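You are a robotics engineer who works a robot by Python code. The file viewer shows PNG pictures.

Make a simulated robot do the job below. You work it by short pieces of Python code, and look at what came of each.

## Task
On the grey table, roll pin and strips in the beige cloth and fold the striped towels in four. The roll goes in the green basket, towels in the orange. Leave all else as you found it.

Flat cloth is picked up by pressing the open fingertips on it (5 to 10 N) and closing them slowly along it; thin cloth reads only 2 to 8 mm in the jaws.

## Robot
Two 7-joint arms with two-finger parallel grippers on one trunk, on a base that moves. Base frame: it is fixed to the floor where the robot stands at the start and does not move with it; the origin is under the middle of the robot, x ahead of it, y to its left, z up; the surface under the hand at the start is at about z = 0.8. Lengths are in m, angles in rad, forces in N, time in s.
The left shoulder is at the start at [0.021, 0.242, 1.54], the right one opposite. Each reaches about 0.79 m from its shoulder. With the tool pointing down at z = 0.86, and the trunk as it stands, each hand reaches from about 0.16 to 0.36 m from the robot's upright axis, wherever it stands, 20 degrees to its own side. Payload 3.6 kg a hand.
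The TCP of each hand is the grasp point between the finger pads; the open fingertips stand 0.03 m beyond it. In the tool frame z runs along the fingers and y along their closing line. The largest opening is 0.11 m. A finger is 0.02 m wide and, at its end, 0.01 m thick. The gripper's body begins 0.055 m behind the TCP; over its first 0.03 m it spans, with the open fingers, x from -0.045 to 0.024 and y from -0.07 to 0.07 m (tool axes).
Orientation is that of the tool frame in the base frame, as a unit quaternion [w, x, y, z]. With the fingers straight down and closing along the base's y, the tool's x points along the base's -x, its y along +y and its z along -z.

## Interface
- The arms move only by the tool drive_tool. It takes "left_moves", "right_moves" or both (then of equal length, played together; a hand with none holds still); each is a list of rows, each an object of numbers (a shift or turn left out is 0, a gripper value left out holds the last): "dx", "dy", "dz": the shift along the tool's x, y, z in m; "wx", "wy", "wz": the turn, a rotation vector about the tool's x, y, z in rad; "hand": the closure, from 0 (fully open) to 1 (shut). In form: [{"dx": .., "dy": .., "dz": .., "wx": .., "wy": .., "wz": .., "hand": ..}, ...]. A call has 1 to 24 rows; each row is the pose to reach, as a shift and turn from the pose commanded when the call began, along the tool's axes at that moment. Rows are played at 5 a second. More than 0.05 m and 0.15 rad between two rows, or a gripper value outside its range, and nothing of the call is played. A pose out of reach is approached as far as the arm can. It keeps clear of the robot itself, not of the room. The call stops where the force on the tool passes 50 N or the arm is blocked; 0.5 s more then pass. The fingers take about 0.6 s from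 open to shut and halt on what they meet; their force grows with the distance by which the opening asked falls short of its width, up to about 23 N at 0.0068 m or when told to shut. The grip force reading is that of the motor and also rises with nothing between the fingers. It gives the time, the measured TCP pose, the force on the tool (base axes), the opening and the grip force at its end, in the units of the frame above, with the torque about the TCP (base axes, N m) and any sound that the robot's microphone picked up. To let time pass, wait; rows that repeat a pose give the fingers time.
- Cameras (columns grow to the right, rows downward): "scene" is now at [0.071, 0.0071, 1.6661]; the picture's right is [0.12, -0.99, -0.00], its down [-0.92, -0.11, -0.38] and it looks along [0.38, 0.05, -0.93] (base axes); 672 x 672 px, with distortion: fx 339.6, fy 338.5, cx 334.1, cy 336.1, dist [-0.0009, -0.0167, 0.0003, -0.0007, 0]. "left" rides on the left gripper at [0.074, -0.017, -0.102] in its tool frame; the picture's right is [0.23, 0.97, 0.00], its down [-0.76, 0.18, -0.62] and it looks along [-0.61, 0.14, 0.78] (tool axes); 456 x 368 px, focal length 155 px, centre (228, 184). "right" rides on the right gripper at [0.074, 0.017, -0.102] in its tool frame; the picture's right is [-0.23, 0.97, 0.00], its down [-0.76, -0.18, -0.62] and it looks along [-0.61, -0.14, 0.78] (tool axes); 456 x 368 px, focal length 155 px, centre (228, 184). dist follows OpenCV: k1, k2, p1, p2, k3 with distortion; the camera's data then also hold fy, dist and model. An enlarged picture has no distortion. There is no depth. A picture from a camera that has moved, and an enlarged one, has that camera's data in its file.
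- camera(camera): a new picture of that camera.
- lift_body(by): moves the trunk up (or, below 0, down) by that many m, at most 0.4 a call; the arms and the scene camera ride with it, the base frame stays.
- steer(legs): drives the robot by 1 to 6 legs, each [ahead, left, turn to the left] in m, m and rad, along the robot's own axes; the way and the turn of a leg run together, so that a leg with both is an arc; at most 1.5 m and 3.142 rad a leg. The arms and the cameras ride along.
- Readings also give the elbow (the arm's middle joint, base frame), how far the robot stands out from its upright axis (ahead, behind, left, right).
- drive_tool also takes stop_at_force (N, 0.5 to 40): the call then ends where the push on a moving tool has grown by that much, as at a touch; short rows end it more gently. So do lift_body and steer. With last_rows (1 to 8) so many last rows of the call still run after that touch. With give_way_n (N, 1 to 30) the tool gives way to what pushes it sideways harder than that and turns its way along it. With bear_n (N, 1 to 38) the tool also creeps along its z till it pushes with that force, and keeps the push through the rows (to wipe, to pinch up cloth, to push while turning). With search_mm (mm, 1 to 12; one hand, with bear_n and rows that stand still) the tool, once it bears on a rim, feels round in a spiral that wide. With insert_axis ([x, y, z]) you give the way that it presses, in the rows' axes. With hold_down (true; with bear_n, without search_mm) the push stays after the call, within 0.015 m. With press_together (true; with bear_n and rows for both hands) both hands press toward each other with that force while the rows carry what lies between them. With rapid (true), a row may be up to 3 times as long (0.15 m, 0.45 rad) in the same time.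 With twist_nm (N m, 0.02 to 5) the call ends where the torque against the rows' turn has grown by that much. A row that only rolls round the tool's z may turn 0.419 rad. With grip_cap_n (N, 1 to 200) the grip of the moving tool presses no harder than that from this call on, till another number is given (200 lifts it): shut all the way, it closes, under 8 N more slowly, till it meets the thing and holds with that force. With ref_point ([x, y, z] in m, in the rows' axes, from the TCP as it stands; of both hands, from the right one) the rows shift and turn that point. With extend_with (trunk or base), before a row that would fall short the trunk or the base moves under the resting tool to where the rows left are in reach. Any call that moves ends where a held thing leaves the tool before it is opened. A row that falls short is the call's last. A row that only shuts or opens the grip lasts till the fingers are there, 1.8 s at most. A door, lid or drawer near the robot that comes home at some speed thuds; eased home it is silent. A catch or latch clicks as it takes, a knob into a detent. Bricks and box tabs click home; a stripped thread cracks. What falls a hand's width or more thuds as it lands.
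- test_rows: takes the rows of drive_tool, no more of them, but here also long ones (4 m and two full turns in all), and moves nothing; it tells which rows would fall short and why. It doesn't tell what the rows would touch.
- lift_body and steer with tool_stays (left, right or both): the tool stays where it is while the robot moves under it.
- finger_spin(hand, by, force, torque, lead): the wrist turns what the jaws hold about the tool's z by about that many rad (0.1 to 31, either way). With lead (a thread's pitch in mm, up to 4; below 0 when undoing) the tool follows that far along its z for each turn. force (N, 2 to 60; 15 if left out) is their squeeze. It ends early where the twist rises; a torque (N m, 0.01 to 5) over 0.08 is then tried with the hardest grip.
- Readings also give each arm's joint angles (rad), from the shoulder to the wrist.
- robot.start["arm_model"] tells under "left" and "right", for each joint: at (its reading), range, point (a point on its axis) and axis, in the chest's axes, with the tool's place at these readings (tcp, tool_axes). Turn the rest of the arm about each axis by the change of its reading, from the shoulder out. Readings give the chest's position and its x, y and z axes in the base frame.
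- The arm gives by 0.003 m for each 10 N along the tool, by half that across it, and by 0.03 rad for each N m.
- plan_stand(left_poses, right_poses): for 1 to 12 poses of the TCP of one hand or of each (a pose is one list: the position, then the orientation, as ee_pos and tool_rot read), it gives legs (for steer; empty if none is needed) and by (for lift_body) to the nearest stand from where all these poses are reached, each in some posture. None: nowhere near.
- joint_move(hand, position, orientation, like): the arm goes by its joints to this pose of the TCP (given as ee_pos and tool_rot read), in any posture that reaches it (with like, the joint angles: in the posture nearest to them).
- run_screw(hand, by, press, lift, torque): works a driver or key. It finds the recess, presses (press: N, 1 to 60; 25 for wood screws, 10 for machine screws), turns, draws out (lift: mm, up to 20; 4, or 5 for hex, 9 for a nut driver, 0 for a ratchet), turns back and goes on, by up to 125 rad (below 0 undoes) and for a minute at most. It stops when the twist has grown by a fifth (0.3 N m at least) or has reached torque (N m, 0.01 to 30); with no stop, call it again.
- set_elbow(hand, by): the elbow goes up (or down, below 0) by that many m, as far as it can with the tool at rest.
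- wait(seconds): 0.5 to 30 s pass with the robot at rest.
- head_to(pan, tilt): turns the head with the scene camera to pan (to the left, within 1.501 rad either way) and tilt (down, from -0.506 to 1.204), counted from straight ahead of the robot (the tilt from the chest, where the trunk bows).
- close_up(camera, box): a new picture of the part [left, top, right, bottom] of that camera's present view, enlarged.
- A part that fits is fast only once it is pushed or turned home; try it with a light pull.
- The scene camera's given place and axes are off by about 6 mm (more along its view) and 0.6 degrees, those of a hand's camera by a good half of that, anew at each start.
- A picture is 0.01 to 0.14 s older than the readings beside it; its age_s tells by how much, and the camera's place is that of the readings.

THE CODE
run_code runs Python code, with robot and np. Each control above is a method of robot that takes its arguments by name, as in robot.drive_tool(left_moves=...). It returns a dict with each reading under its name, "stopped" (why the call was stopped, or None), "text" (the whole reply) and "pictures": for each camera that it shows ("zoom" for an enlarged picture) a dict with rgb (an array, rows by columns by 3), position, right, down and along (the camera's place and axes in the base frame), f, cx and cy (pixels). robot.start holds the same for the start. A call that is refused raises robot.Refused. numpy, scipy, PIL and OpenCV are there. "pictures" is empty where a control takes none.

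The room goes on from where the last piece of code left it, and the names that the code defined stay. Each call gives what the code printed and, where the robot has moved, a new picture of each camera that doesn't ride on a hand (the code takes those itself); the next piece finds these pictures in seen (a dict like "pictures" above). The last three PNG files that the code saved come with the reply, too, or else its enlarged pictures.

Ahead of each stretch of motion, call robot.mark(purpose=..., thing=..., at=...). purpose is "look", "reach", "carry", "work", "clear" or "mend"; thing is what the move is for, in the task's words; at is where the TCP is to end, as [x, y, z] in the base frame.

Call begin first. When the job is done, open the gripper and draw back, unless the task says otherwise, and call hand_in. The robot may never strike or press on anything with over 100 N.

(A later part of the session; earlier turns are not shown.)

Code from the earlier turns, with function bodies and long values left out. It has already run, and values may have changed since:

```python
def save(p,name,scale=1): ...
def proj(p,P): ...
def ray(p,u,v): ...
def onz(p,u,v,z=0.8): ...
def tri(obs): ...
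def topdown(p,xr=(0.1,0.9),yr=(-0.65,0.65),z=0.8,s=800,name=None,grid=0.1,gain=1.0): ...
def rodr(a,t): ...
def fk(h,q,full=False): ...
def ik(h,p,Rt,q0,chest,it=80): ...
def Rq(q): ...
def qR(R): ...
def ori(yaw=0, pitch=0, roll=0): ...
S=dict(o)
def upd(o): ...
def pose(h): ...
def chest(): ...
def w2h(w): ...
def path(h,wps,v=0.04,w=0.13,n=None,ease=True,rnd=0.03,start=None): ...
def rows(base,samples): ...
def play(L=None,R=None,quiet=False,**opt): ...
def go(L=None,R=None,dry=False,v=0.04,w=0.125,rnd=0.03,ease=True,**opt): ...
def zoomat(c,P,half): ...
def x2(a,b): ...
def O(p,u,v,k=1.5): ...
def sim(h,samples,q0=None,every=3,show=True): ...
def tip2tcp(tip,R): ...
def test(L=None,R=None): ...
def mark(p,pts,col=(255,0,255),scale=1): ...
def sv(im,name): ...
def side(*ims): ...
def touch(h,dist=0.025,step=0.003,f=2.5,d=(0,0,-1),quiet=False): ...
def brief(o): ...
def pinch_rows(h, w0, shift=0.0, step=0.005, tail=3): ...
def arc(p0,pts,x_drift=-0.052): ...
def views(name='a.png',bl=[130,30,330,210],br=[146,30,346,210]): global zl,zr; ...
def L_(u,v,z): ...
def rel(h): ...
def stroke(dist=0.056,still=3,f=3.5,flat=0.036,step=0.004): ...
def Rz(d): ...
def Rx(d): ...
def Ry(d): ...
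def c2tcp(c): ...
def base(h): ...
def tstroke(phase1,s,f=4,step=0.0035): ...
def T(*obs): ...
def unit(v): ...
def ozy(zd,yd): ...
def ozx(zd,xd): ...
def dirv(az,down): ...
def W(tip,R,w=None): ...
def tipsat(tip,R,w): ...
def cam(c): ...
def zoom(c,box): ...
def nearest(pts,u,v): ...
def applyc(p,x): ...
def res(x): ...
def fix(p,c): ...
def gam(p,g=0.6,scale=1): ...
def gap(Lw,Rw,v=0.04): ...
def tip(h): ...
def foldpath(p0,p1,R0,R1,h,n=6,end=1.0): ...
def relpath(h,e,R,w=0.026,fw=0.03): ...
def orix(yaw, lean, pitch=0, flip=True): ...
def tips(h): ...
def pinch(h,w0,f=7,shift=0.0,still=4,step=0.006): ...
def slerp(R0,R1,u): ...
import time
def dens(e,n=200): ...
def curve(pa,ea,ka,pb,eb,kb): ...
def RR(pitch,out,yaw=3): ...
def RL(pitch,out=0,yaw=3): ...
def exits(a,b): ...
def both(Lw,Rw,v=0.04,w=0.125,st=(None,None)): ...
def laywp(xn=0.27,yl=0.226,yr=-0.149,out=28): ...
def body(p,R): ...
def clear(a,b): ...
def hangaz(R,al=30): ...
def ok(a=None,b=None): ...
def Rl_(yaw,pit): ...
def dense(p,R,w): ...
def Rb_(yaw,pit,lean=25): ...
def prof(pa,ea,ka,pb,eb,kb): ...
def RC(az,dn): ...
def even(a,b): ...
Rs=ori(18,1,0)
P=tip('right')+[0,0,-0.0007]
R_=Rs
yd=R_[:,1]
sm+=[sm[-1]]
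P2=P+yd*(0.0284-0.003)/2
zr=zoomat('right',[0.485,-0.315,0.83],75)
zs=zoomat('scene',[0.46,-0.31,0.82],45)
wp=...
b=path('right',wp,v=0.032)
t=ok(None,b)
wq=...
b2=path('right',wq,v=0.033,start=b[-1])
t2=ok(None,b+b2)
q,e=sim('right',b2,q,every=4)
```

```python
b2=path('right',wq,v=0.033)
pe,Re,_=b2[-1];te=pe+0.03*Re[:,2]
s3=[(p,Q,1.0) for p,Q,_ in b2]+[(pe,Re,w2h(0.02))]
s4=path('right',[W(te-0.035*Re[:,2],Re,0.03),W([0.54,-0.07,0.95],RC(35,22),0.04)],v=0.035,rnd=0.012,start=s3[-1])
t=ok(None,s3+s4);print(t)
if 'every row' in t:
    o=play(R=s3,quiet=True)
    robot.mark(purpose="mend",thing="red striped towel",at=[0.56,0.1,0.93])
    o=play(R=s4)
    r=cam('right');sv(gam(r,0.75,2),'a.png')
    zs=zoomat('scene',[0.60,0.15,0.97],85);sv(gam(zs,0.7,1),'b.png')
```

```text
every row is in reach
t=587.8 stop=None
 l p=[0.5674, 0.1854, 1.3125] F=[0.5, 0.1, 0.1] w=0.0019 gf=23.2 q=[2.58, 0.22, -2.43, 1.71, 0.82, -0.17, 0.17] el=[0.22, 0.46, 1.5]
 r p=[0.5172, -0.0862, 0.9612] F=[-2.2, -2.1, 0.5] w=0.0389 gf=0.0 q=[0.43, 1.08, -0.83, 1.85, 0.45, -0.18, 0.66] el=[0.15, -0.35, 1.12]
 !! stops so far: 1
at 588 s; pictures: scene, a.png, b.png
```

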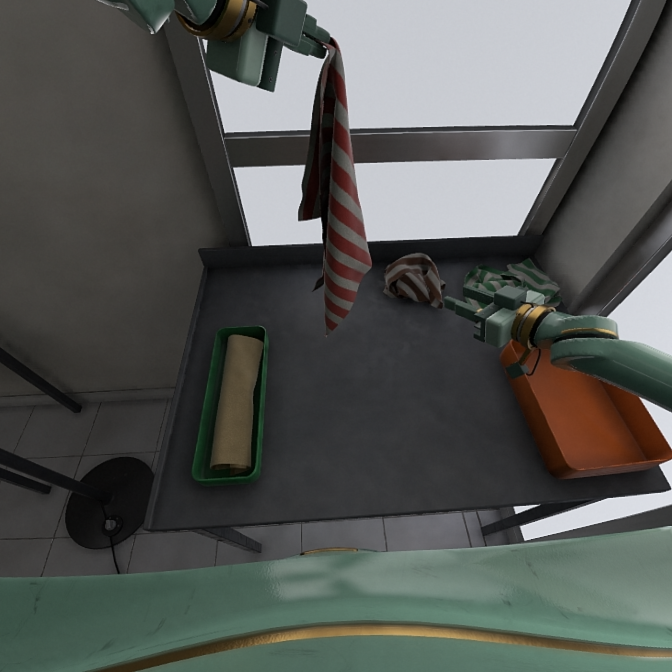

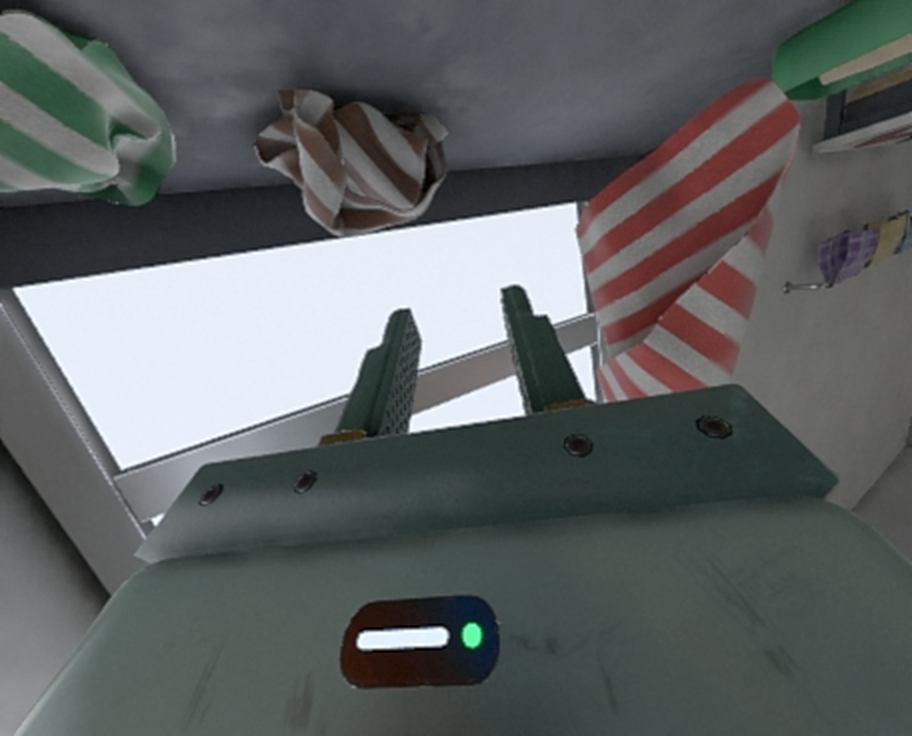

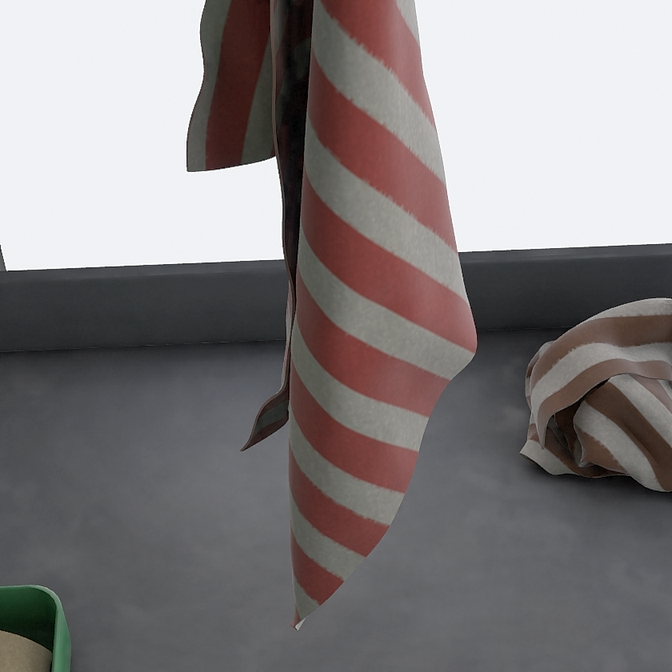

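```python
l=cam('left');sv(gam(l,0.75,2),'a.png')
zs=zoom('scene',[290,190,380,340]) if False else zoomat('scene',[0.60,0.19,0.93],35);sv(gam(zs,0.55,1),'b.png')
zs2=zoom('scene',[230,20,450,240]);sv(gam(zs2,0.6,1),'c.png')
print(tip('left'),pose('left')[1])
```

```text
[0.5897 0.1698 1.2998] [[ 0.6031  0.2882  0.7438]
 [ 0.7927 -0.3206 -0.5185]
 [ 0.0891  0.9023 -0.4218]]
at 588 s; pictures: a.png, b.png, c.png
```

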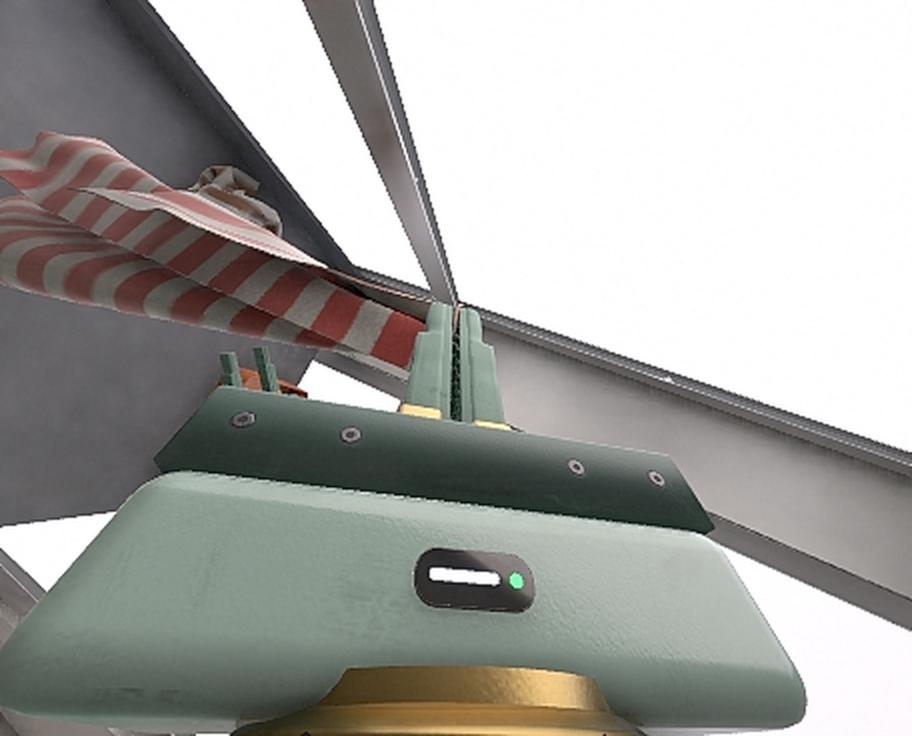

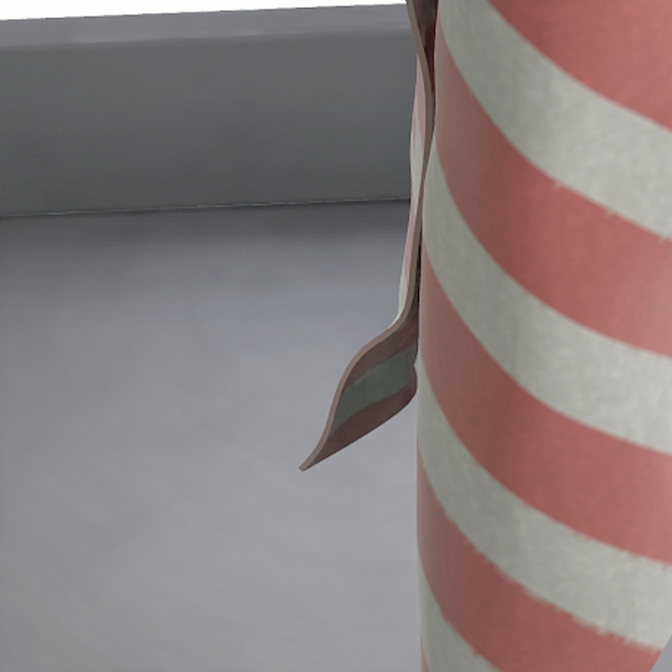

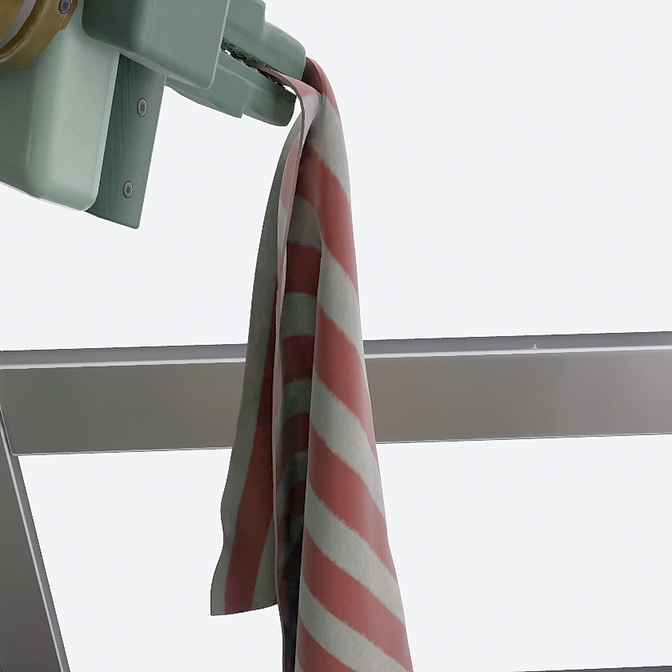

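```python
def onray_len(p,u,v,G,L):
    o_,d_=ray(p,u,v) if isinstance(ray(p,u,v),tuple) else (p['position'],ray(p,u,v))
    d_=unit(d_);b_=d_@(o_-G);c_=(o_-G)@(o_-G)-L*L;D=b_*b_-c_
    return [o_+d_*(-b_+s*np.sqrt(max(D,0))) for s in(-1,1)]
G=tip('left')
for L_ in (0.375,0.385,0.395): print(L_,np.round(onray_len(zs,303,468,G,L_),3))
Rl=pose('left')[1]
L2=Rz(38)@Rl
Lw=[W([0.60,0.11,1.305],L2)];Rw=[W([0.475,0.04,0.93],RC(20,14),0.04),W([0.47,0.115,0.925],RC(2,10),0.04)]
a,b=both(Lw,Rw,v=0.03,w=0.07);t=ok(a,b);print(t,len(a));sim('left',a,every=3);sim('right',b,every=3)
```

```text
0.375 [[0.215 0.164 1.301]
 [0.566 0.196 0.926]]
0.385 [[0.205 0.163 1.312]
 [0.576 0.196 0.916]]
0.395 [[0.195 0.162 1.322]
 [0.585 0.197 0.906]]
every row is in reach 11
l 0 [0.568 0.18  1.313] el [0.22 0.45 1.5 ] q [ 2.58  0.19 -2.42  1.72  0.86 -0.23  0.21] err 0.0003
l 3 [0.569 0.157 1.314] el [0.21 0.39 1.52] q [ 2.65  0.01 -2.45  1.68  1.08 -0.42  0.36] err 0.0000
l 6 [0.571 0.134 1.316] el [0.19 0.32 1.52] q [ 2.72 -0.21 -2.5   1.59  1.44 -0.53  0.38] err 0.0000
l 9 [0.573 0.112 1.317] el [0.19 0.28 1.5 ] q [ 2.71 -0.37 -2.5   1.43  1.81 -0.73  0.32] err 0.0000
l 10 [0.573 0.109 1.318] el [0.2  0.28 1.5 ] q [ 2.68 -0.37 -2.47  1.39  1.84 -0.81  0.32] err 0.0000
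r 0 [ 0.508 -0.071  0.958] el [ 0.13 -0.33  1.09] q [ 0.3   1.   -0.69  1.89  0.38 -0.27  0.69] err 0.0001
r 3 [ 0.467 -0.002  0.944] el [ 0.06 -0.24  1.  ] q [-0.01  0.56 -0.44  2.03  0.01 -0.51  0.73] err 0.0001
r 6 [0.445 0.058 0.935] el [ 0.01 -0.12  0.96] q [-0.15  0.13 -0.39  2.   -0.4  -0.52  0.69] err 0.0000
r 9 [0.441 0.106 0.931] el [-0.02  0.02  0.98] q [-0.25 -0.33 -0.29  1.86 -0.98 -0.32  0.75] err 0.0002
r 10 [0.44  0.114 0.93 ] el [-0.02  0.02  0.98] q [-0.24 -0.33 -0.32  1.83 -1.18 -0.36  0.98] err 0.0000
at 588 s; pictures: scene
```

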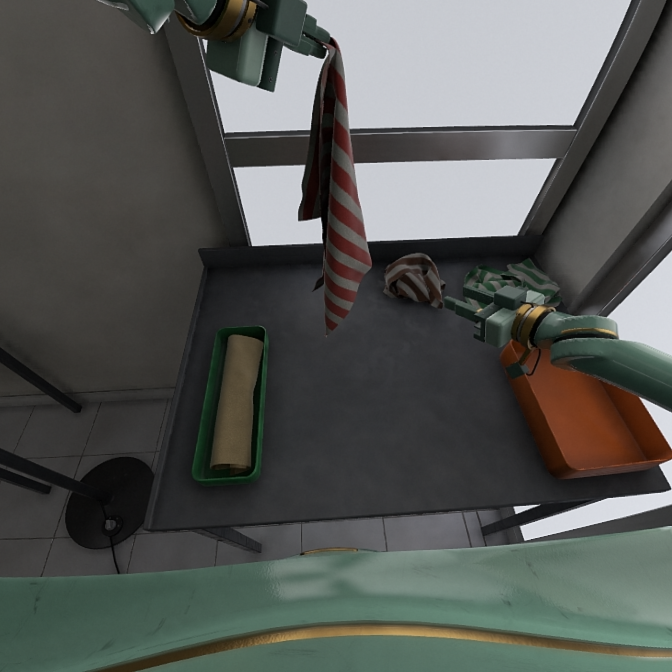

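```python
o=robot.set_elbow(hand='left',by=-0.22);upd(o);brief(o)
o=robot.set_elbow(hand='right',by=0.08);upd(o);brief(o)
Rl=pose('left')[1];L2=Rz(50)@Rl
Lw=[W([0.605,0.125,1.305],L2)];Rw=[W([0.49,0.02,0.93],RC(28,16),0.04),W([0.48,0.09,0.925],RC(18,12),0.04)]
a,b=both(Lw,Rw,v=0.03,w=0.08);t=ok(a,b);print(t,len(a));sim('left',a,every=3);sim('right',b,every=3)
```

```text
t=589.7 stop=None
 l p=[0.568, 0.1859, 1.3118] F=[0.2, -0.4, 0.1] w=0.0019 gf=23.1 q=[1.66, 0.44, -1.17, 1.71, 1.31, -1.2, -0.67] el=[0.31, 0.52, 1.28]
 r p=[0.5177, -0.0864, 0.9608] F=[-2.3, -2.2, 0.7] w=0.0389 gf=0.1 q=[0.43, 1.08, -0.83, 1.85, 0.47, -0.19, 0.65] el=[0.15, -0.35, 1.12]
 !! stops so far: 1
t=591.8 stop=None
 l p=[0.5672, 0.1851, 1.3121] F=[0.2, -0.2, 0.2] w=0.0019 gf=23.7 q=[1.66, 0.44, -1.17, 1.72, 1.31, -1.2, -0.67] el=[0.31, 0.52, 1.28]
 r p=[0.5173, -0.0864, 0.9605] F=[-2.4, -2.2, 0.4] w=0.0389 gf=0.1 q=[1.2, 1.17, -1.82, 1.84, -0.92, -0.35, 2.39] el=[0.2, -0.35, 1.2]
 !! stops so far: 1
every row is in reach 13
l 0 [0.568 0.182 1.312] el [0.31 0.52 1.28] q [ 1.67  0.42 -1.19  1.72  1.27 -1.24 -0.59] err 0.0000
l 3 [0.571 0.165 1.314] el [0.32 0.48 1.3 ] q [ 1.72  0.3  -1.25  1.69  1.17 -1.47 -0.24] err 0.0000
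l 6 [0.574 0.148 1.315] el [0.33 0.44 1.31] q [ 1.78  0.16 -1.31  1.59  1.16 -1.73  0.05] err 0.0000
l 9 [0.577 0.13  1.317] el [0.33 0.38 1.32] q [ 1.82 -0.01 -1.35  1.42  1.22 -1.97  0.3 ] err 0.0000
l 12 [0.579 0.118 1.318] el [0.32 0.34 1.33] q [ 1.84 -0.15 -1.37  1.24  1.26 -2.11  0.44] err 0.0002
r 0 [ 0.513 -0.078  0.959] el [ 0.21 -0.35  1.19] q [ 1.2   1.15 -1.84  1.86 -0.86 -0.41  2.36] err 0.0000
r 3 [ 0.49  -0.039  0.949] el [ 0.22 -0.34  1.18] q [ 1.15  1.07 -1.87  1.95 -0.66 -0.68  2.27] err 0.0000
r 6 [0.469 0.002 0.94 ] el [ 0.23 -0.32  1.15] q [ 1.06  0.96 -1.85  2.   -0.54 -0.94  2.24] err 0.0000
r 9 [0.458 0.047 0.934] el [ 0.24 -0.28  1.11] q [ 0.95  0.8  -1.79  1.99 -0.41 -1.22  2.22] err 0.0000
r 12 [0.452 0.081 0.931] el [ 0.25 -0.24  1.08] q [ 0.87  0.66 -1.73  1.94 -0.34 -1.4   2.22] err 0.0002
at 592 s; pictures: scene
```

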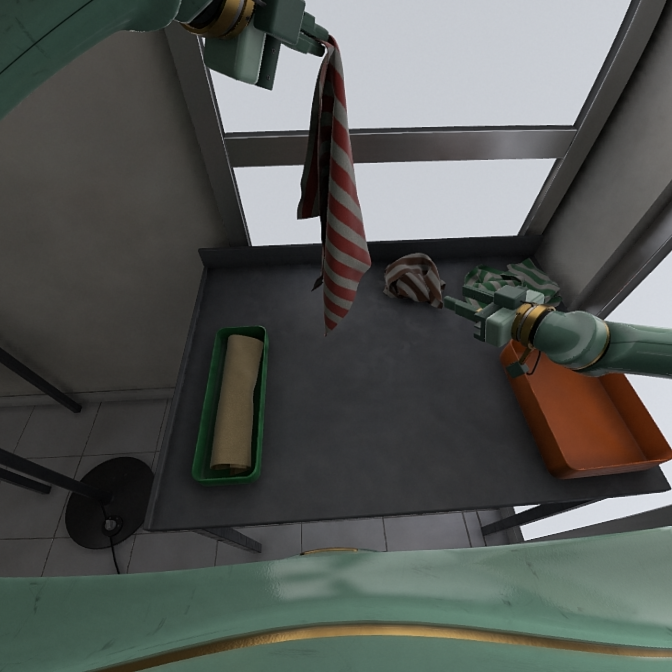

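```python
a=[(p,R,1.0) for p,R,_ in a]
o=play(a,b)
time.sleep(2.0)
r=cam('right');sv(gam(r,0.75,2),'a.png')
zs=zoomat('scene',[0.59,0.12,0.95],70);sv(gam(zs,0.7,1),'b.png')
```

```text
t=594.9 stop=None
 l p=[0.579, 0.1186, 1.3182] F=[0.6, -0.2, 0.3] w=0.0019 gf=22.8 q=[1.84, -0.15, -1.36, 1.24, 1.26, -2.11, 0.44] el=[0.32, 0.34, 1.33]
 r p=[0.453, 0.0811, 0.9319] F=[-2.2, -2.3, 0.7] w=0.0389 gf=0.0 q=[0.86, 0.66, -1.71, 1.95, -0.34, -1.39, 2.2] el=[0.25, -0.25, 1.08]
 !! stops so far: 1
at 596 s; pictures: scene, a.png, b.png
```

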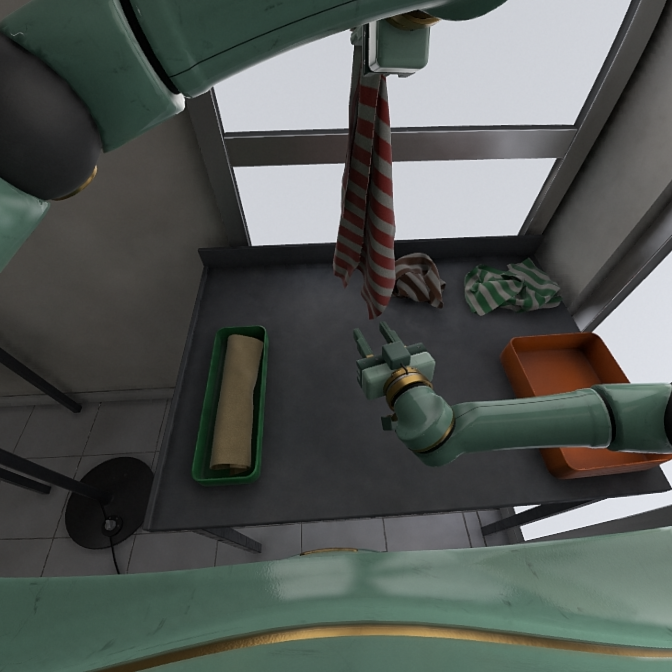

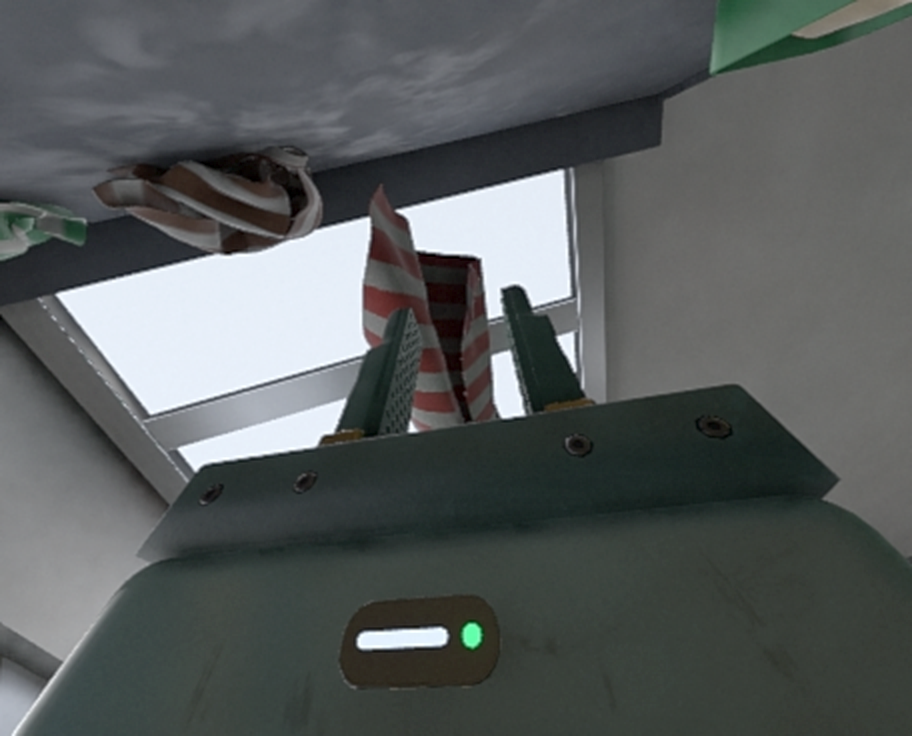

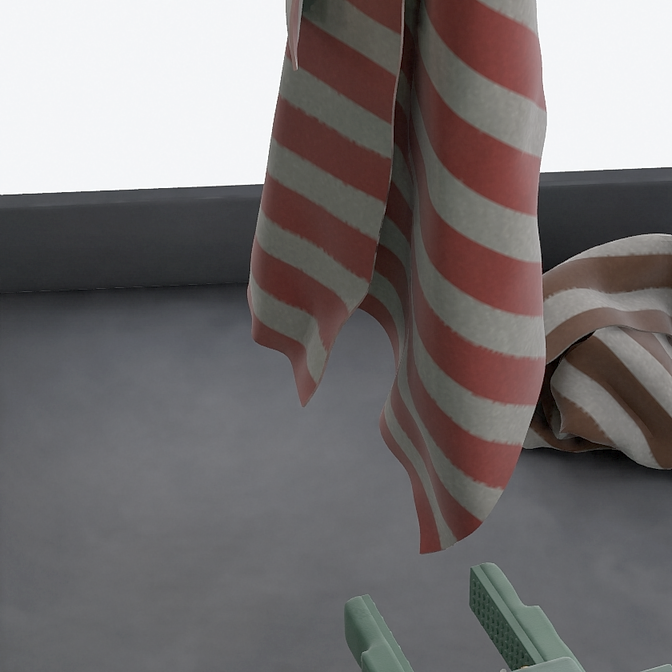

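```python
zs=zoomat('scene',[0.60,0.135,0.92],28);zr=zoom('right',[200,105,270,161])
sv(gam(zs,0.7,1),'a.png');sv(gam(zr,0.65,2),'b.png')
```

```text
at 596 s; pictures: a.png, b.png
```

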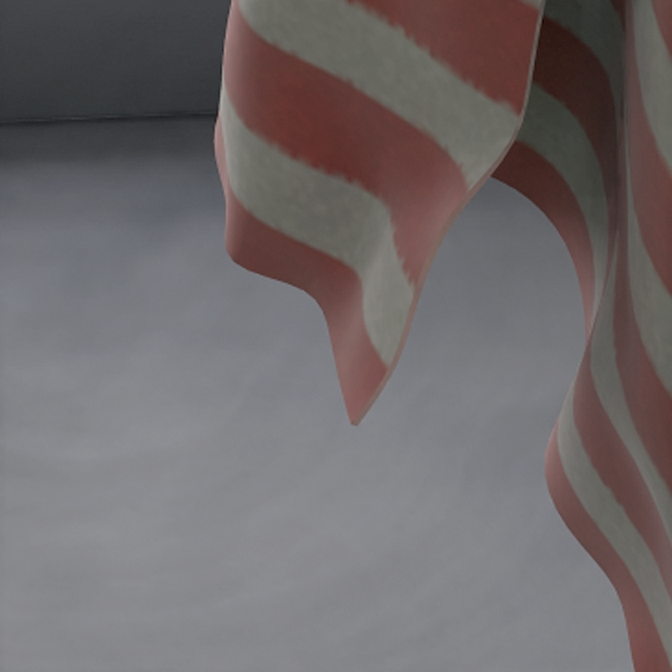

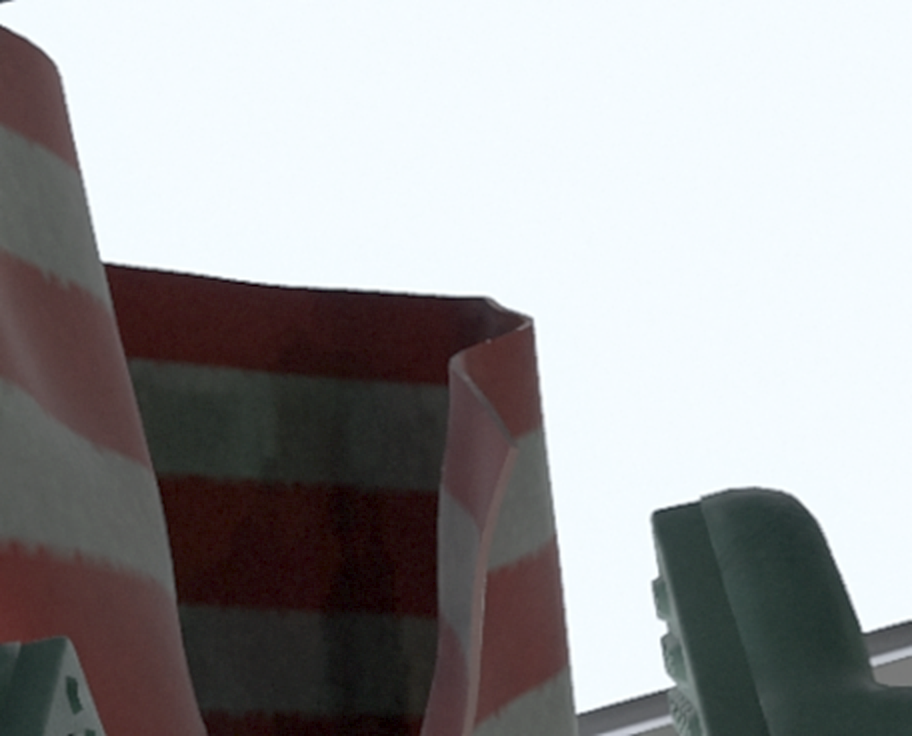

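```python
print('corner');C=T((zs,354,425,1),(zr,515,447,2))
print('b1');B1=T((zs,390,367,1),(zr,482,535,2))
print('b2');B2=T((zs,416,287,1),(zr,472,680,2))
print('short bend');SB=T((zs,320,302,1),(zr,452,362,2))
print('short 2');T((zs,232,258,1),(zr,530,320,2))
ld=unit(B2-C);sd=unit(SB-C);print(ld,sd,ld@sd,np.degrees(np.arctan2(sd[1],sd[0])),np.cross(ld,sd))
print(np.linalg.norm(C-tip('left')))
```

```text
corner
[0.5716 0.132  0.9287] [0.0005 0.0005]
b1
[0.575  0.1267 0.9385] [0.0003 0.0003]
b2
[0.5759 0.1226 0.9557] [0.001 0.001]
short bend
[0.6062 0.1367 0.9223] [0.001 0.001]
short 2
[0.6174 0.1517 0.9213] [0.0008 0.0008]
[ 0.1475 -0.3243  0.9344] [ 0.9748  0.131  -0.1808] -0.06760673209457929 7.655502375680379 [-0.0638  0.9374  0.3355]
0.3783968251805258
at 596 s; pictures: none, as the robot has not moved
```

```python
Rc=ozx(dirv(10,10),-(ld+np.array([0,0,0.5])))
G=C+0.022*sd+0.011*ld;print(G)
b=path('right',[W(G-0.05*Rc[:,2],Rc,0.03),W(G,Rc,0.028)],v=0.022,rnd=0.01);t=ok(None,b);print(t,len(b))
if 'every row' in t:
    robot.mark(purpose="mend",thing="red striped towel",at=[float(v) for v in b[-1][0]])
    o=play(R=b)
    zs=zoomat('scene',[0.59,0.13,0.93],30);zr=zoomat('right',G,45)
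    sv(gam(zs,0.7,1),'a.png');sv(gam(zr,0.65,2),'b.png')
```

```text
[0.5947 0.1313 0.935 ]
every row is in reach 7
t=597.9 stop=None
 l p=[0.5787, 0.1183, 1.3177] F=[0.4, -0.3, 0.1] w=0.0019 gf=22.9 q=[1.84, -0.14, -1.36, 1.24, 1.26, -2.11, 0.44] el=[0.32, 0.34, 1.33]
 r p=[0.5661, 0.1252, 0.9399] F=[-2.2, -2.3, 0.8] w=0.0300 gf=0.1 q=[0.93, 0.38, -1.55, 1.52, -0.26, -1.28, 2.39] el=[0.28, -0.16, 1.07]
 !! stops so far: 1
at 598 s; pictures: scene, a.png, b.png
```

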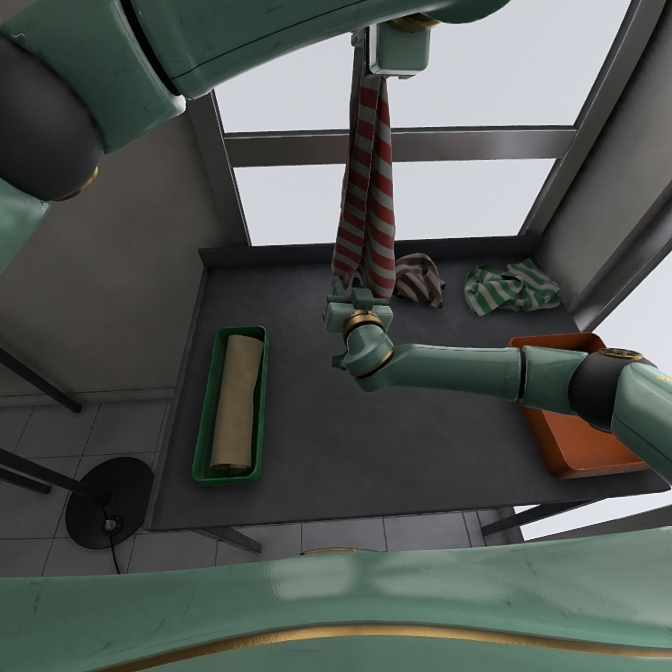

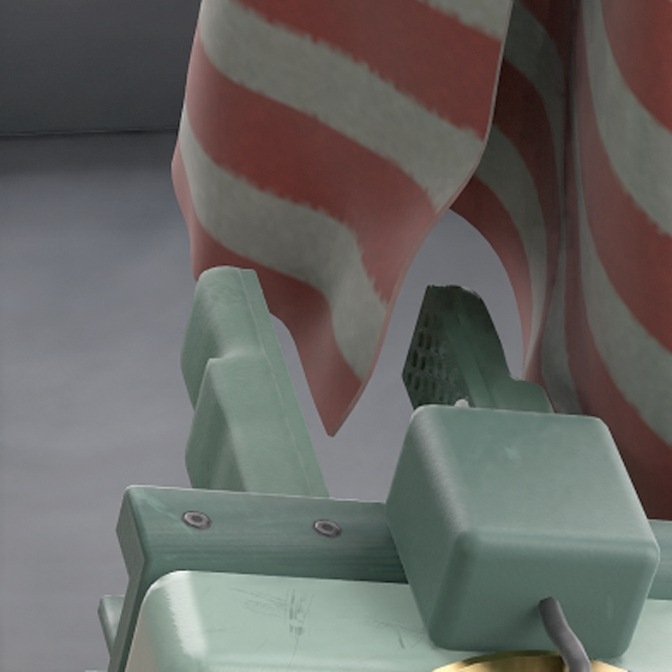

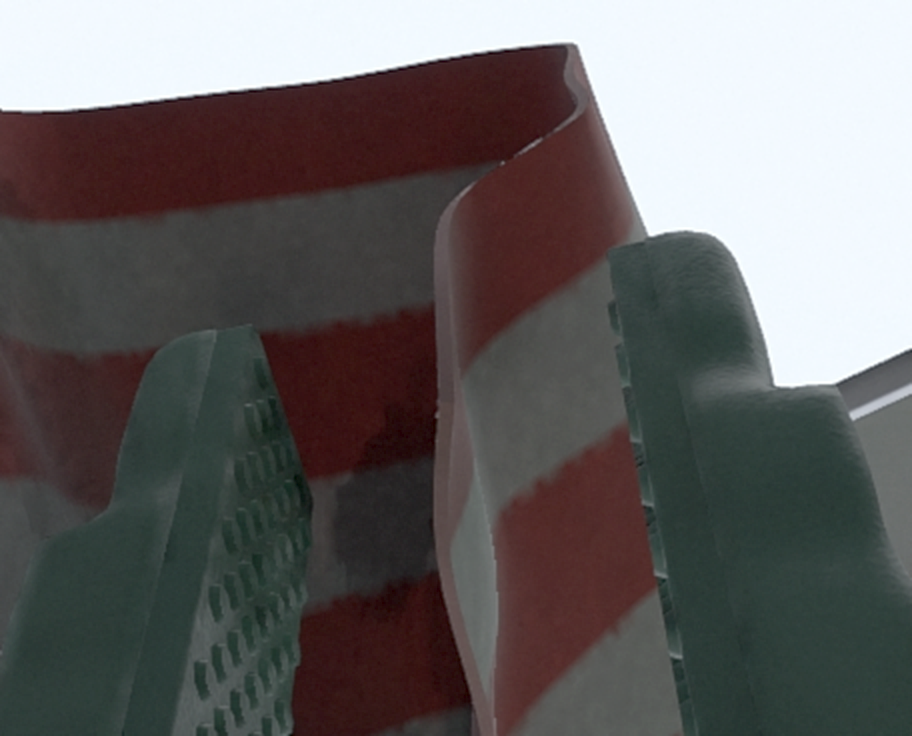

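```python
G2=G+0.003*Rc[:,2]
p3=tip2tcp(G2,Rc)
o=play(R=[(p3,Rc,w2h(0.018)),(p3,Rc,1.0)],grip_cap_n=200)
zs=zoomat('scene',[0.59,0.13,0.93],30);zr=zoomat('right',G,45)
sv(gam(zs,0.7,1),'a.png');sv(gam(zr,0.65,2),'b.png')
eL=np.array([-0.01,0,0.03-0.029]);eR=np.array([-0.01,0,0.03-0.024])
Lw=[W([0.585,0.17,1.25],slerp(pose('left')[1],RL(45,-12),0.4)),W([0.565,0.226,1.10],RL(45,-12))]
Rw=[W([0.585,-0.02,0.985],slerp(Rc,RR(45,0),0.45)),W([0.584,-0.148,1.10],RR(45,0))]
a,b=both(Lw,Rw,v=0.03,w=0.1);print(ok(a,b));print(exits(a,b));sim('left',a,every=4);sim('right',b,every=4)
```

```text
t=598.7 stop=None
 l p=[0.5785, 0.1183, 1.3178] F=[0.6, -0.4, 0.2] w=0.0019 gf=23.3 q=[1.84, -0.14, -1.36, 1.24, 1.26, -2.11, 0.44] el=[0.32, 0.34, 1.33]
 r p=[0.5679, 0.1275, 0.9395] F=[-2.2, -2.4, 0.7] w=0.0019 gf=23.5 q=[0.93, 0.38, -1.55, 1.5, -0.26, -1.28, 2.38] el=[0.29, -0.16, 1.07]
 !! stops so far: 1
every row is in reach
[0.36  0.349 0.336 0.325 0.317 0.31  0.305 0.303 0.301 0.297 0.293 0.292
 0.293 0.297 0.303 0.311 0.322 0.334 0.345 0.354 0.361]
l 0 [0.577 0.123 1.313] el [0.33 0.35 1.33] q [ 1.83 -0.12 -1.36  1.28  1.27 -2.11  0.45] err 0.0001
l 4 [0.566 0.153 1.281] el [0.33 0.4  1.3 ] q [ 1.75  0.04 -1.33  1.51  1.32 -2.08  0.45] err 0.0000
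l 8 [0.557 0.179 1.241] el [0.33 0.44 1.28] q [ 1.66  0.18 -1.32  1.66  1.31 -1.99  0.4 ] err 0.0003
l 12 [0.552 0.198 1.196] el [0.32 0.48 1.25] q [ 1.56  0.29 -1.31  1.76  1.26 -1.86  0.33] err 0.0003
l 16 [0.547 0.218 1.151] el [0.31 0.51 1.22] q [ 1.46  0.39 -1.31  1.82  1.2  -1.71  0.23] err 0.0003
l 20 [0.544 0.231 1.121] el [0.3  0.53 1.2 ] q [ 1.4   0.46 -1.31  1.84  1.17 -1.6   0.15] err 0.0000
r 0 [0.567 0.118 0.943] el [ 0.29 -0.17  1.08] q [ 0.95  0.42 -1.57  1.54 -0.23 -1.26  2.32] err 0.0000
r 4 [0.564 0.05  0.969] el [ 0.29 -0.25  1.14] q [ 1.15  0.68 -1.71  1.78 -0.05 -1.14  1.96] err 0.0000
r 8 [ 0.56  -0.022  0.998] el [ 0.28 -0.3   1.21] q [ 1.42  0.9  -1.91  1.93  0.15 -0.95  1.52] err 0.0000
r 12 [ 0.561 -0.071  1.043] el [ 0.26 -0.32  1.28] q [ 1.79  1.   -2.15  1.99  0.5  -0.82  0.96] err 0.0000
r 16 [ 0.562 -0.118  1.09 ] el [ 0.24 -0.33  1.34] q [ 2.18  1.   -2.42  1.99  0.91 -0.78  0.36] err 0.0000
r 20 [ 0.563 -0.149  1.121] el [ 0.23 -0.33  1.37] q [ 2.37  0.98 -2.54  1.97  1.16 -0.81 -0.04] err 0.0001
at 599 s; pictures: scene, a.png, b.png
```

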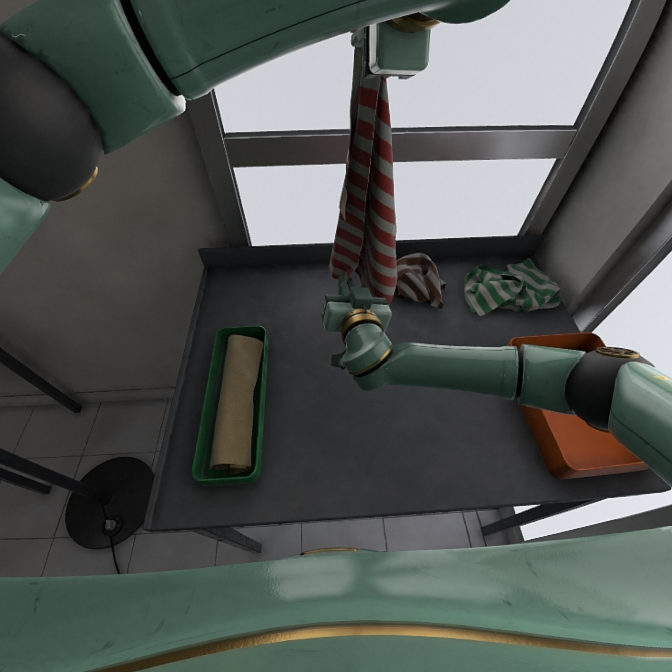

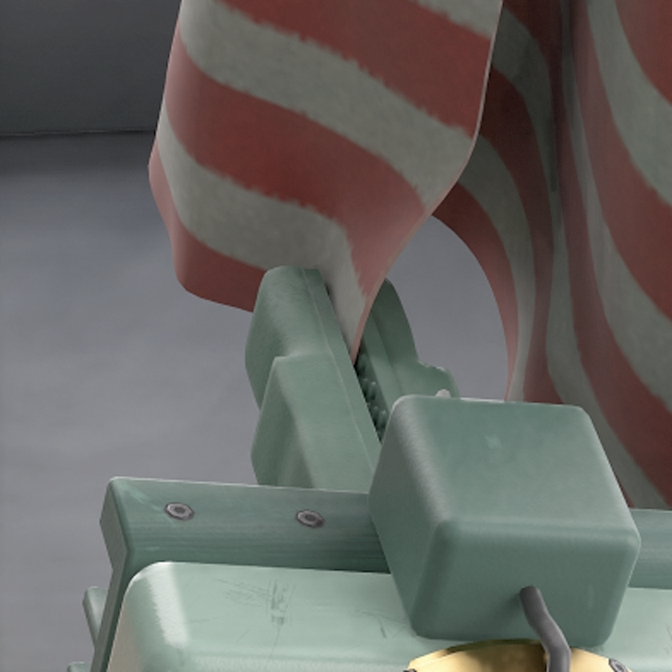

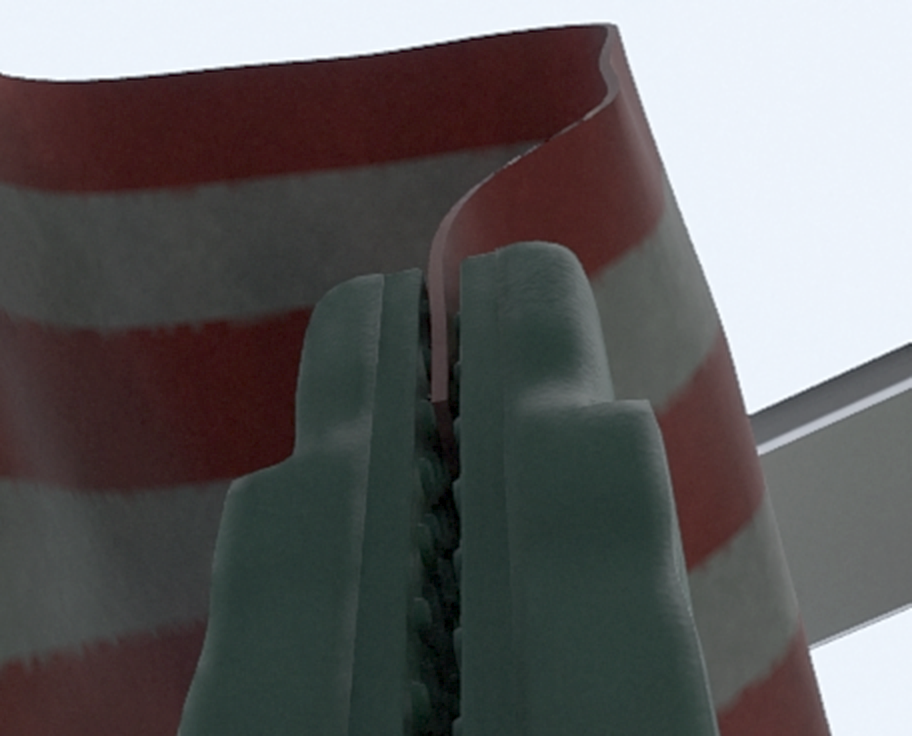

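```python
def intool(h,pic,u,v):
    p,R=pose(h);r_=ray(pic,u,v);d=r_[1] if isinstance(r_,tuple) else r_
    o_=R.T@(pic['position']-p);d=R.T@d;t_=-o_[1]/d[1];return o_+t_*d
print('right corner in tool',intool('right',zr,438/2,402/2))
a=[(p,R,1.0) for p,R,_ in a];b=[(p,R,1.0) for p,R,_ in b]
robot.mark(purpose="mend",thing="red striped towel",at=[0.563,-0.149,1.121])
o=play(a,b)
time.sleep(1.5)
zs=zoomat('scene',[0.58,0.04,0.98],170);sv(gam(zs,0.7,1),'b.png')
sv(side(gam(cam('left'),0.75,1),gam(cam('right'),0.75,1)),'a.png')
```

```text
right corner in tool [0.0094 0.     0.0046]
t=603.7 stop=None
 l p=[0.5441, 0.2311, 1.1212] F=[0.4, -0.3, 0.2] w=0.0019 gf=23.1 q=[1.4, 0.45, -1.3, 1.84, 1.18, -1.62, 0.14] el=[0.3, 0.52, 1.2]
 r p=[0.5607, -0.1499, 1.121] F=[-1.8, -1.2, 0.8] w=0.0019 gf=23.1 q=[2.09, 1.13, -2.15, 1.98, 1.22, -1.02, -0.15] el=[0.22, -0.35, 1.32]
 !! stops so far: 1
at 606 s; pictures: scene, b.png, a.png
```

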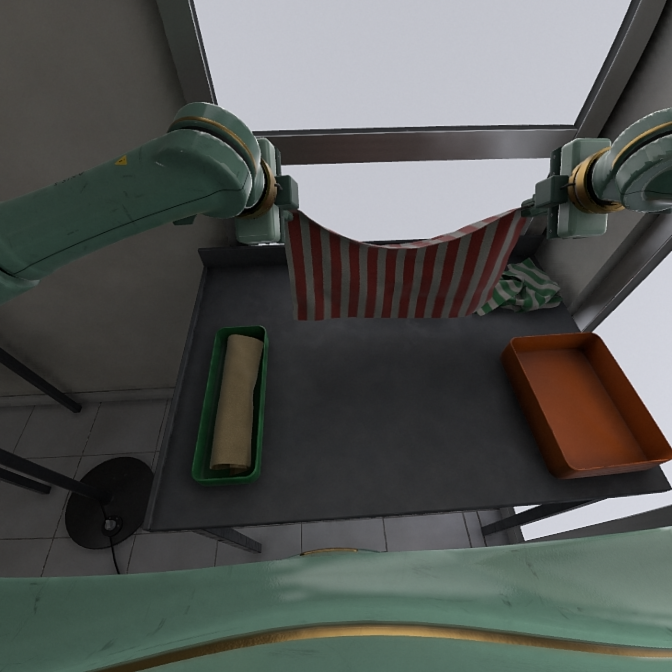

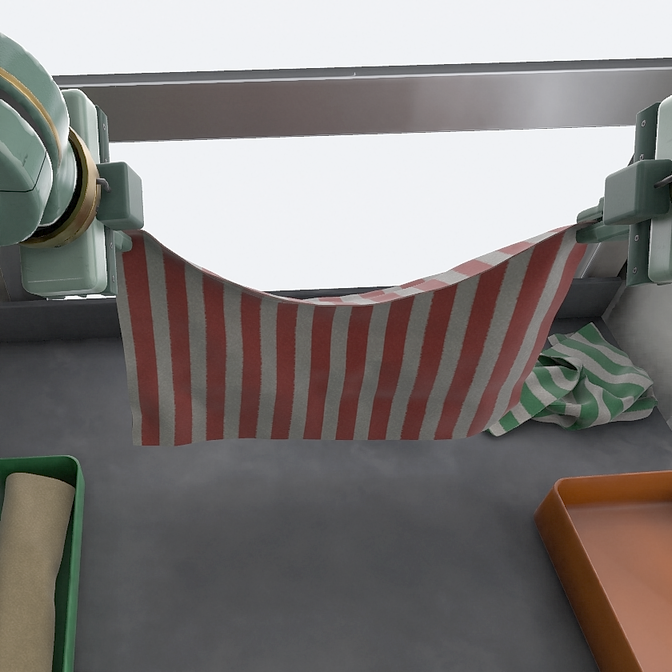

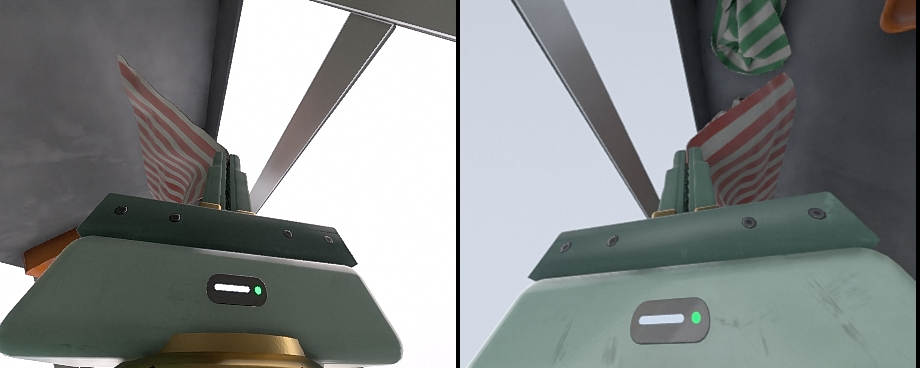

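```python
def layw(outL,outR,gapy,xn=0.258,yl=0.234):
    Lw=[W([0.565,yl,1.075],RL(45,outL)),W([0.54,yl-0.001,1.035],RL(42,outL)),W([xn+0.105,yl-0.008,0.922],RL(26,outL)),W([xn,yl-0.013,0.825],RL(10,outL))]
    yr=yl-gapy
    Rw=[W([0.584,yr,1.075],RR(45,outR)),W([0.559,yr-0.001,1.035],RR(42,outR)),W([xn+0.124,yr-0.008,0.922],RR(26,outR)),W([xn+0.019,yr-0.013,0.825],RR(10,outR))]
    return Lw,Rw
Lw,Rw=layw(-12,0,0.388)
a,b=both(Lw,Rw,v=0.025,w=0.1);print(ok(a,b),len(a));print(exits(a,b));sim('left',a,every=4);sim('right',b,every=4)
```

```text
every row is in reach 19
[0.368 0.372 0.375 0.375 0.375 0.375 0.375 0.375 0.375 0.375 0.375 0.375
 0.375 0.375 0.375 0.375 0.375 0.375 0.375]
l 0 [0.544 0.235 1.109] el [0.3  0.53 1.19] q [ 1.37  0.46 -1.3   1.84  1.14 -1.59  0.13] err 0.0000
l 4 [0.494 0.237 1.04 ] el [0.28 0.54 1.16] q [ 1.24  0.52 -1.37  1.96  1.08 -1.6   0.24] err 0.0000
l 8 [0.413 0.234 0.989] el [0.26 0.55 1.13] q [ 1.13  0.56 -1.44  2.14  1.1  -1.7   0.42] err 0.0000
l 12 [0.335 0.231 0.934] el [0.23 0.55 1.1 ] q [ 1.    0.58 -1.53  2.24  1.06 -1.74  0.54] err 0.0000
l 16 [0.27  0.228 0.871] el [0.21 0.55 1.07] q [ 0.87  0.58 -1.61  2.2   1.02 -1.66  0.55] err 0.0000
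l 18 [0.253 0.227 0.854] el [0.2  0.55 1.06] q [ 0.83  0.58 -1.63  2.18  1.01 -1.63  0.54] err 0.0001
r 0 [ 0.562 -0.153  1.109] el [ 0.22 -0.35  1.31] q [ 2.06  1.13 -2.16  1.97  1.18 -0.99 -0.14] err 0.0000
r 4 [ 0.512 -0.157  1.04 ] el [ 0.21 -0.36  1.29] q [ 1.96  1.2  -2.22  2.08  1.06 -1.   -0.05] err 0.0000
r 8 [ 0.432 -0.16   0.989] el [ 0.18 -0.38  1.27] q [ 1.9   1.31 -2.29  2.25  1.   -1.08  0.02] err 0.0000
r 12 [ 0.354 -0.163  0.934] el [ 0.16 -0.38  1.26] q [ 1.78  1.38 -2.39  2.35  0.9  -1.1   0.08] err 0.0000
r 16 [ 0.289 -0.166  0.871] el [ 0.17 -0.38  1.24] q [ 1.63  1.31 -2.47  2.31  0.84 -1.04  0.14] err 0.0000
r 18 [ 0.272 -0.167  0.855] el [ 0.18 -0.37  1.24] q [ 1.58  1.28 -2.49  2.29  0.82 -1.02  0.16] err 0.0001
at 606 s; pictures: scene
```

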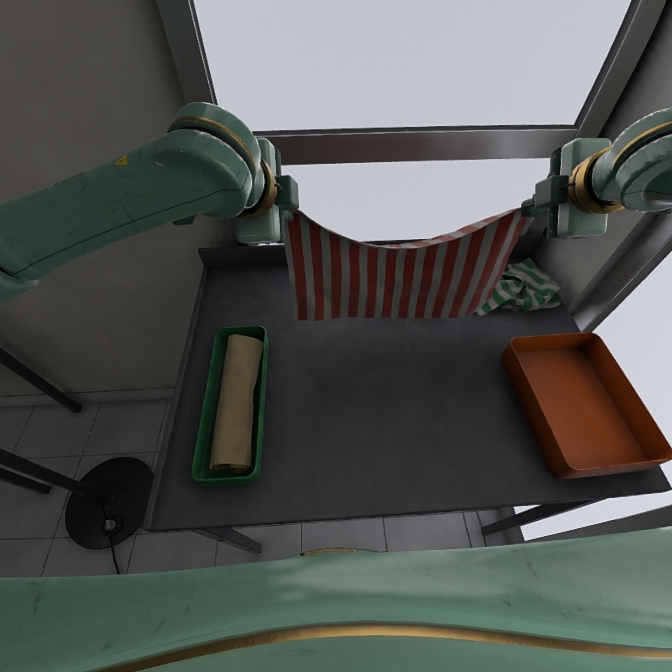

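```python
a=[(p,R,1.0) for p,R,_ in a];b=[(p,R,1.0) for p,R,_ in b]
robot.mark(purpose="mend",thing="red striped towel",at=[0.272,-0.167,0.855])
o=play(a[:3],b[:3])
zs=zoomat('scene',[0.56,0.04,0.96],170);sv(gam(zs,0.7,1),'b.png')
```

```text
t=606.8 stop=None
 l p=[0.5278, 0.2395, 1.072] F=[0.7, -0.3, 0.3] w=0.0019 gf=23.0 q=[1.29, 0.5, -1.33, 1.88, 1.08, -1.56, 0.16] el=[0.28, 0.54, 1.17]
 r p=[0.5465, -0.1553, 1.0708] F=[-1.2, -0.8, 0.5] w=0.0019 gf=23.2 q=[1.99, 1.15, -2.17, 2.0, 1.09, -0.97, -0.1] el=[0.22, -0.35, 1.3]
 !! stops so far: 1
at 607 s; pictures: scene, b.png
```

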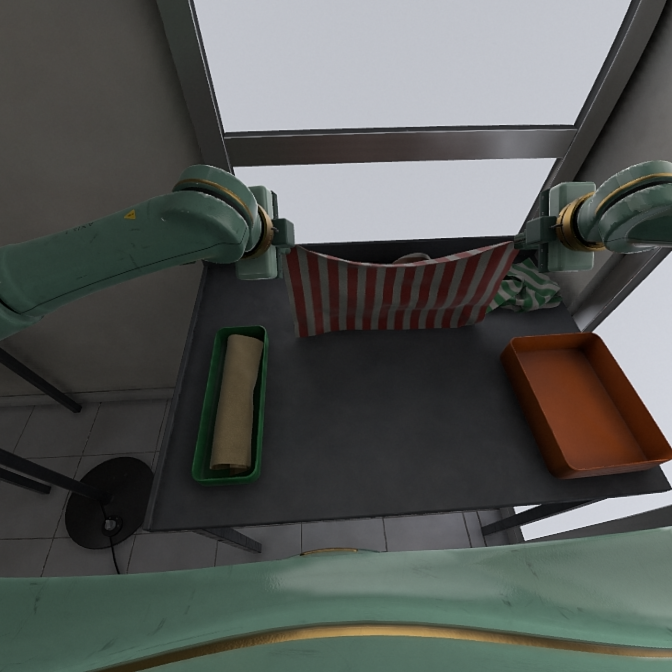

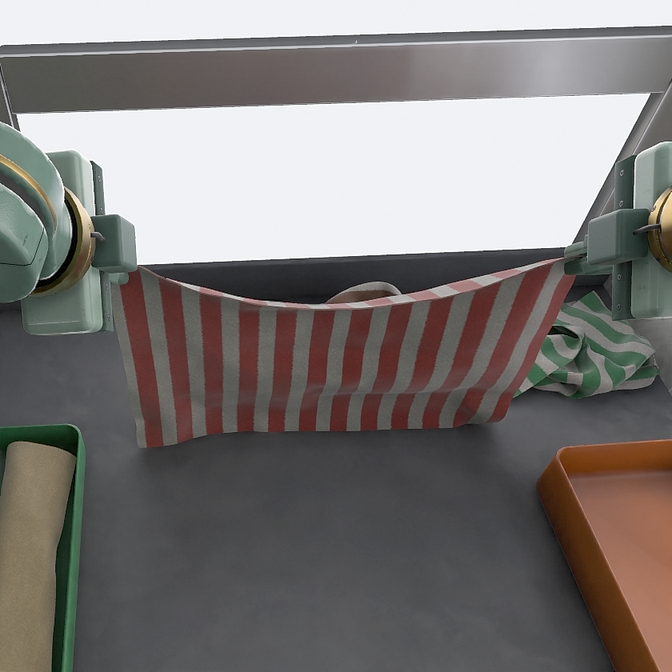

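```python
a2=[(p+np.array([0,0.0015,0]),R,1.0) for p,R,_ in a[3:]];b2=[(p-np.array([0,0.0015,0]),R,1.0) for p,R,_ in b[3:]]
o=play(a2,b2)
s=cam('scene')
topdown(s,xr=(0.2,0.66),yr=(-0.26,0.32),z=0.803,s=1400,name='a.png',grid=0.05,gain=1.3)
sv(side(gam(cam('left'),0.75,1),gam(cam('right'),0.75,1)),'b.png')
```

```text
t=611.9 stop=None
 l p=[0.2524, 0.229, 0.853] F=[0.2, -0.2, 0.2] w=0.0019 gf=23.6 q=[0.83, 0.58, -1.64, 2.18, 1.0, -1.62, 0.54] el=[0.2, 0.55, 1.06]
 r p=[0.2718, -0.168, 0.8546] F=[-0.8, -0.3, 0.0] w=0.0019 gf=23.0 q=[1.27, 1.36, -2.13, 2.29, 0.88, -1.09, 0.06] el=[0.15, -0.38, 1.22]
 !! stops so far: 1
at 612 s; pictures: scene, a.png, b.png
```

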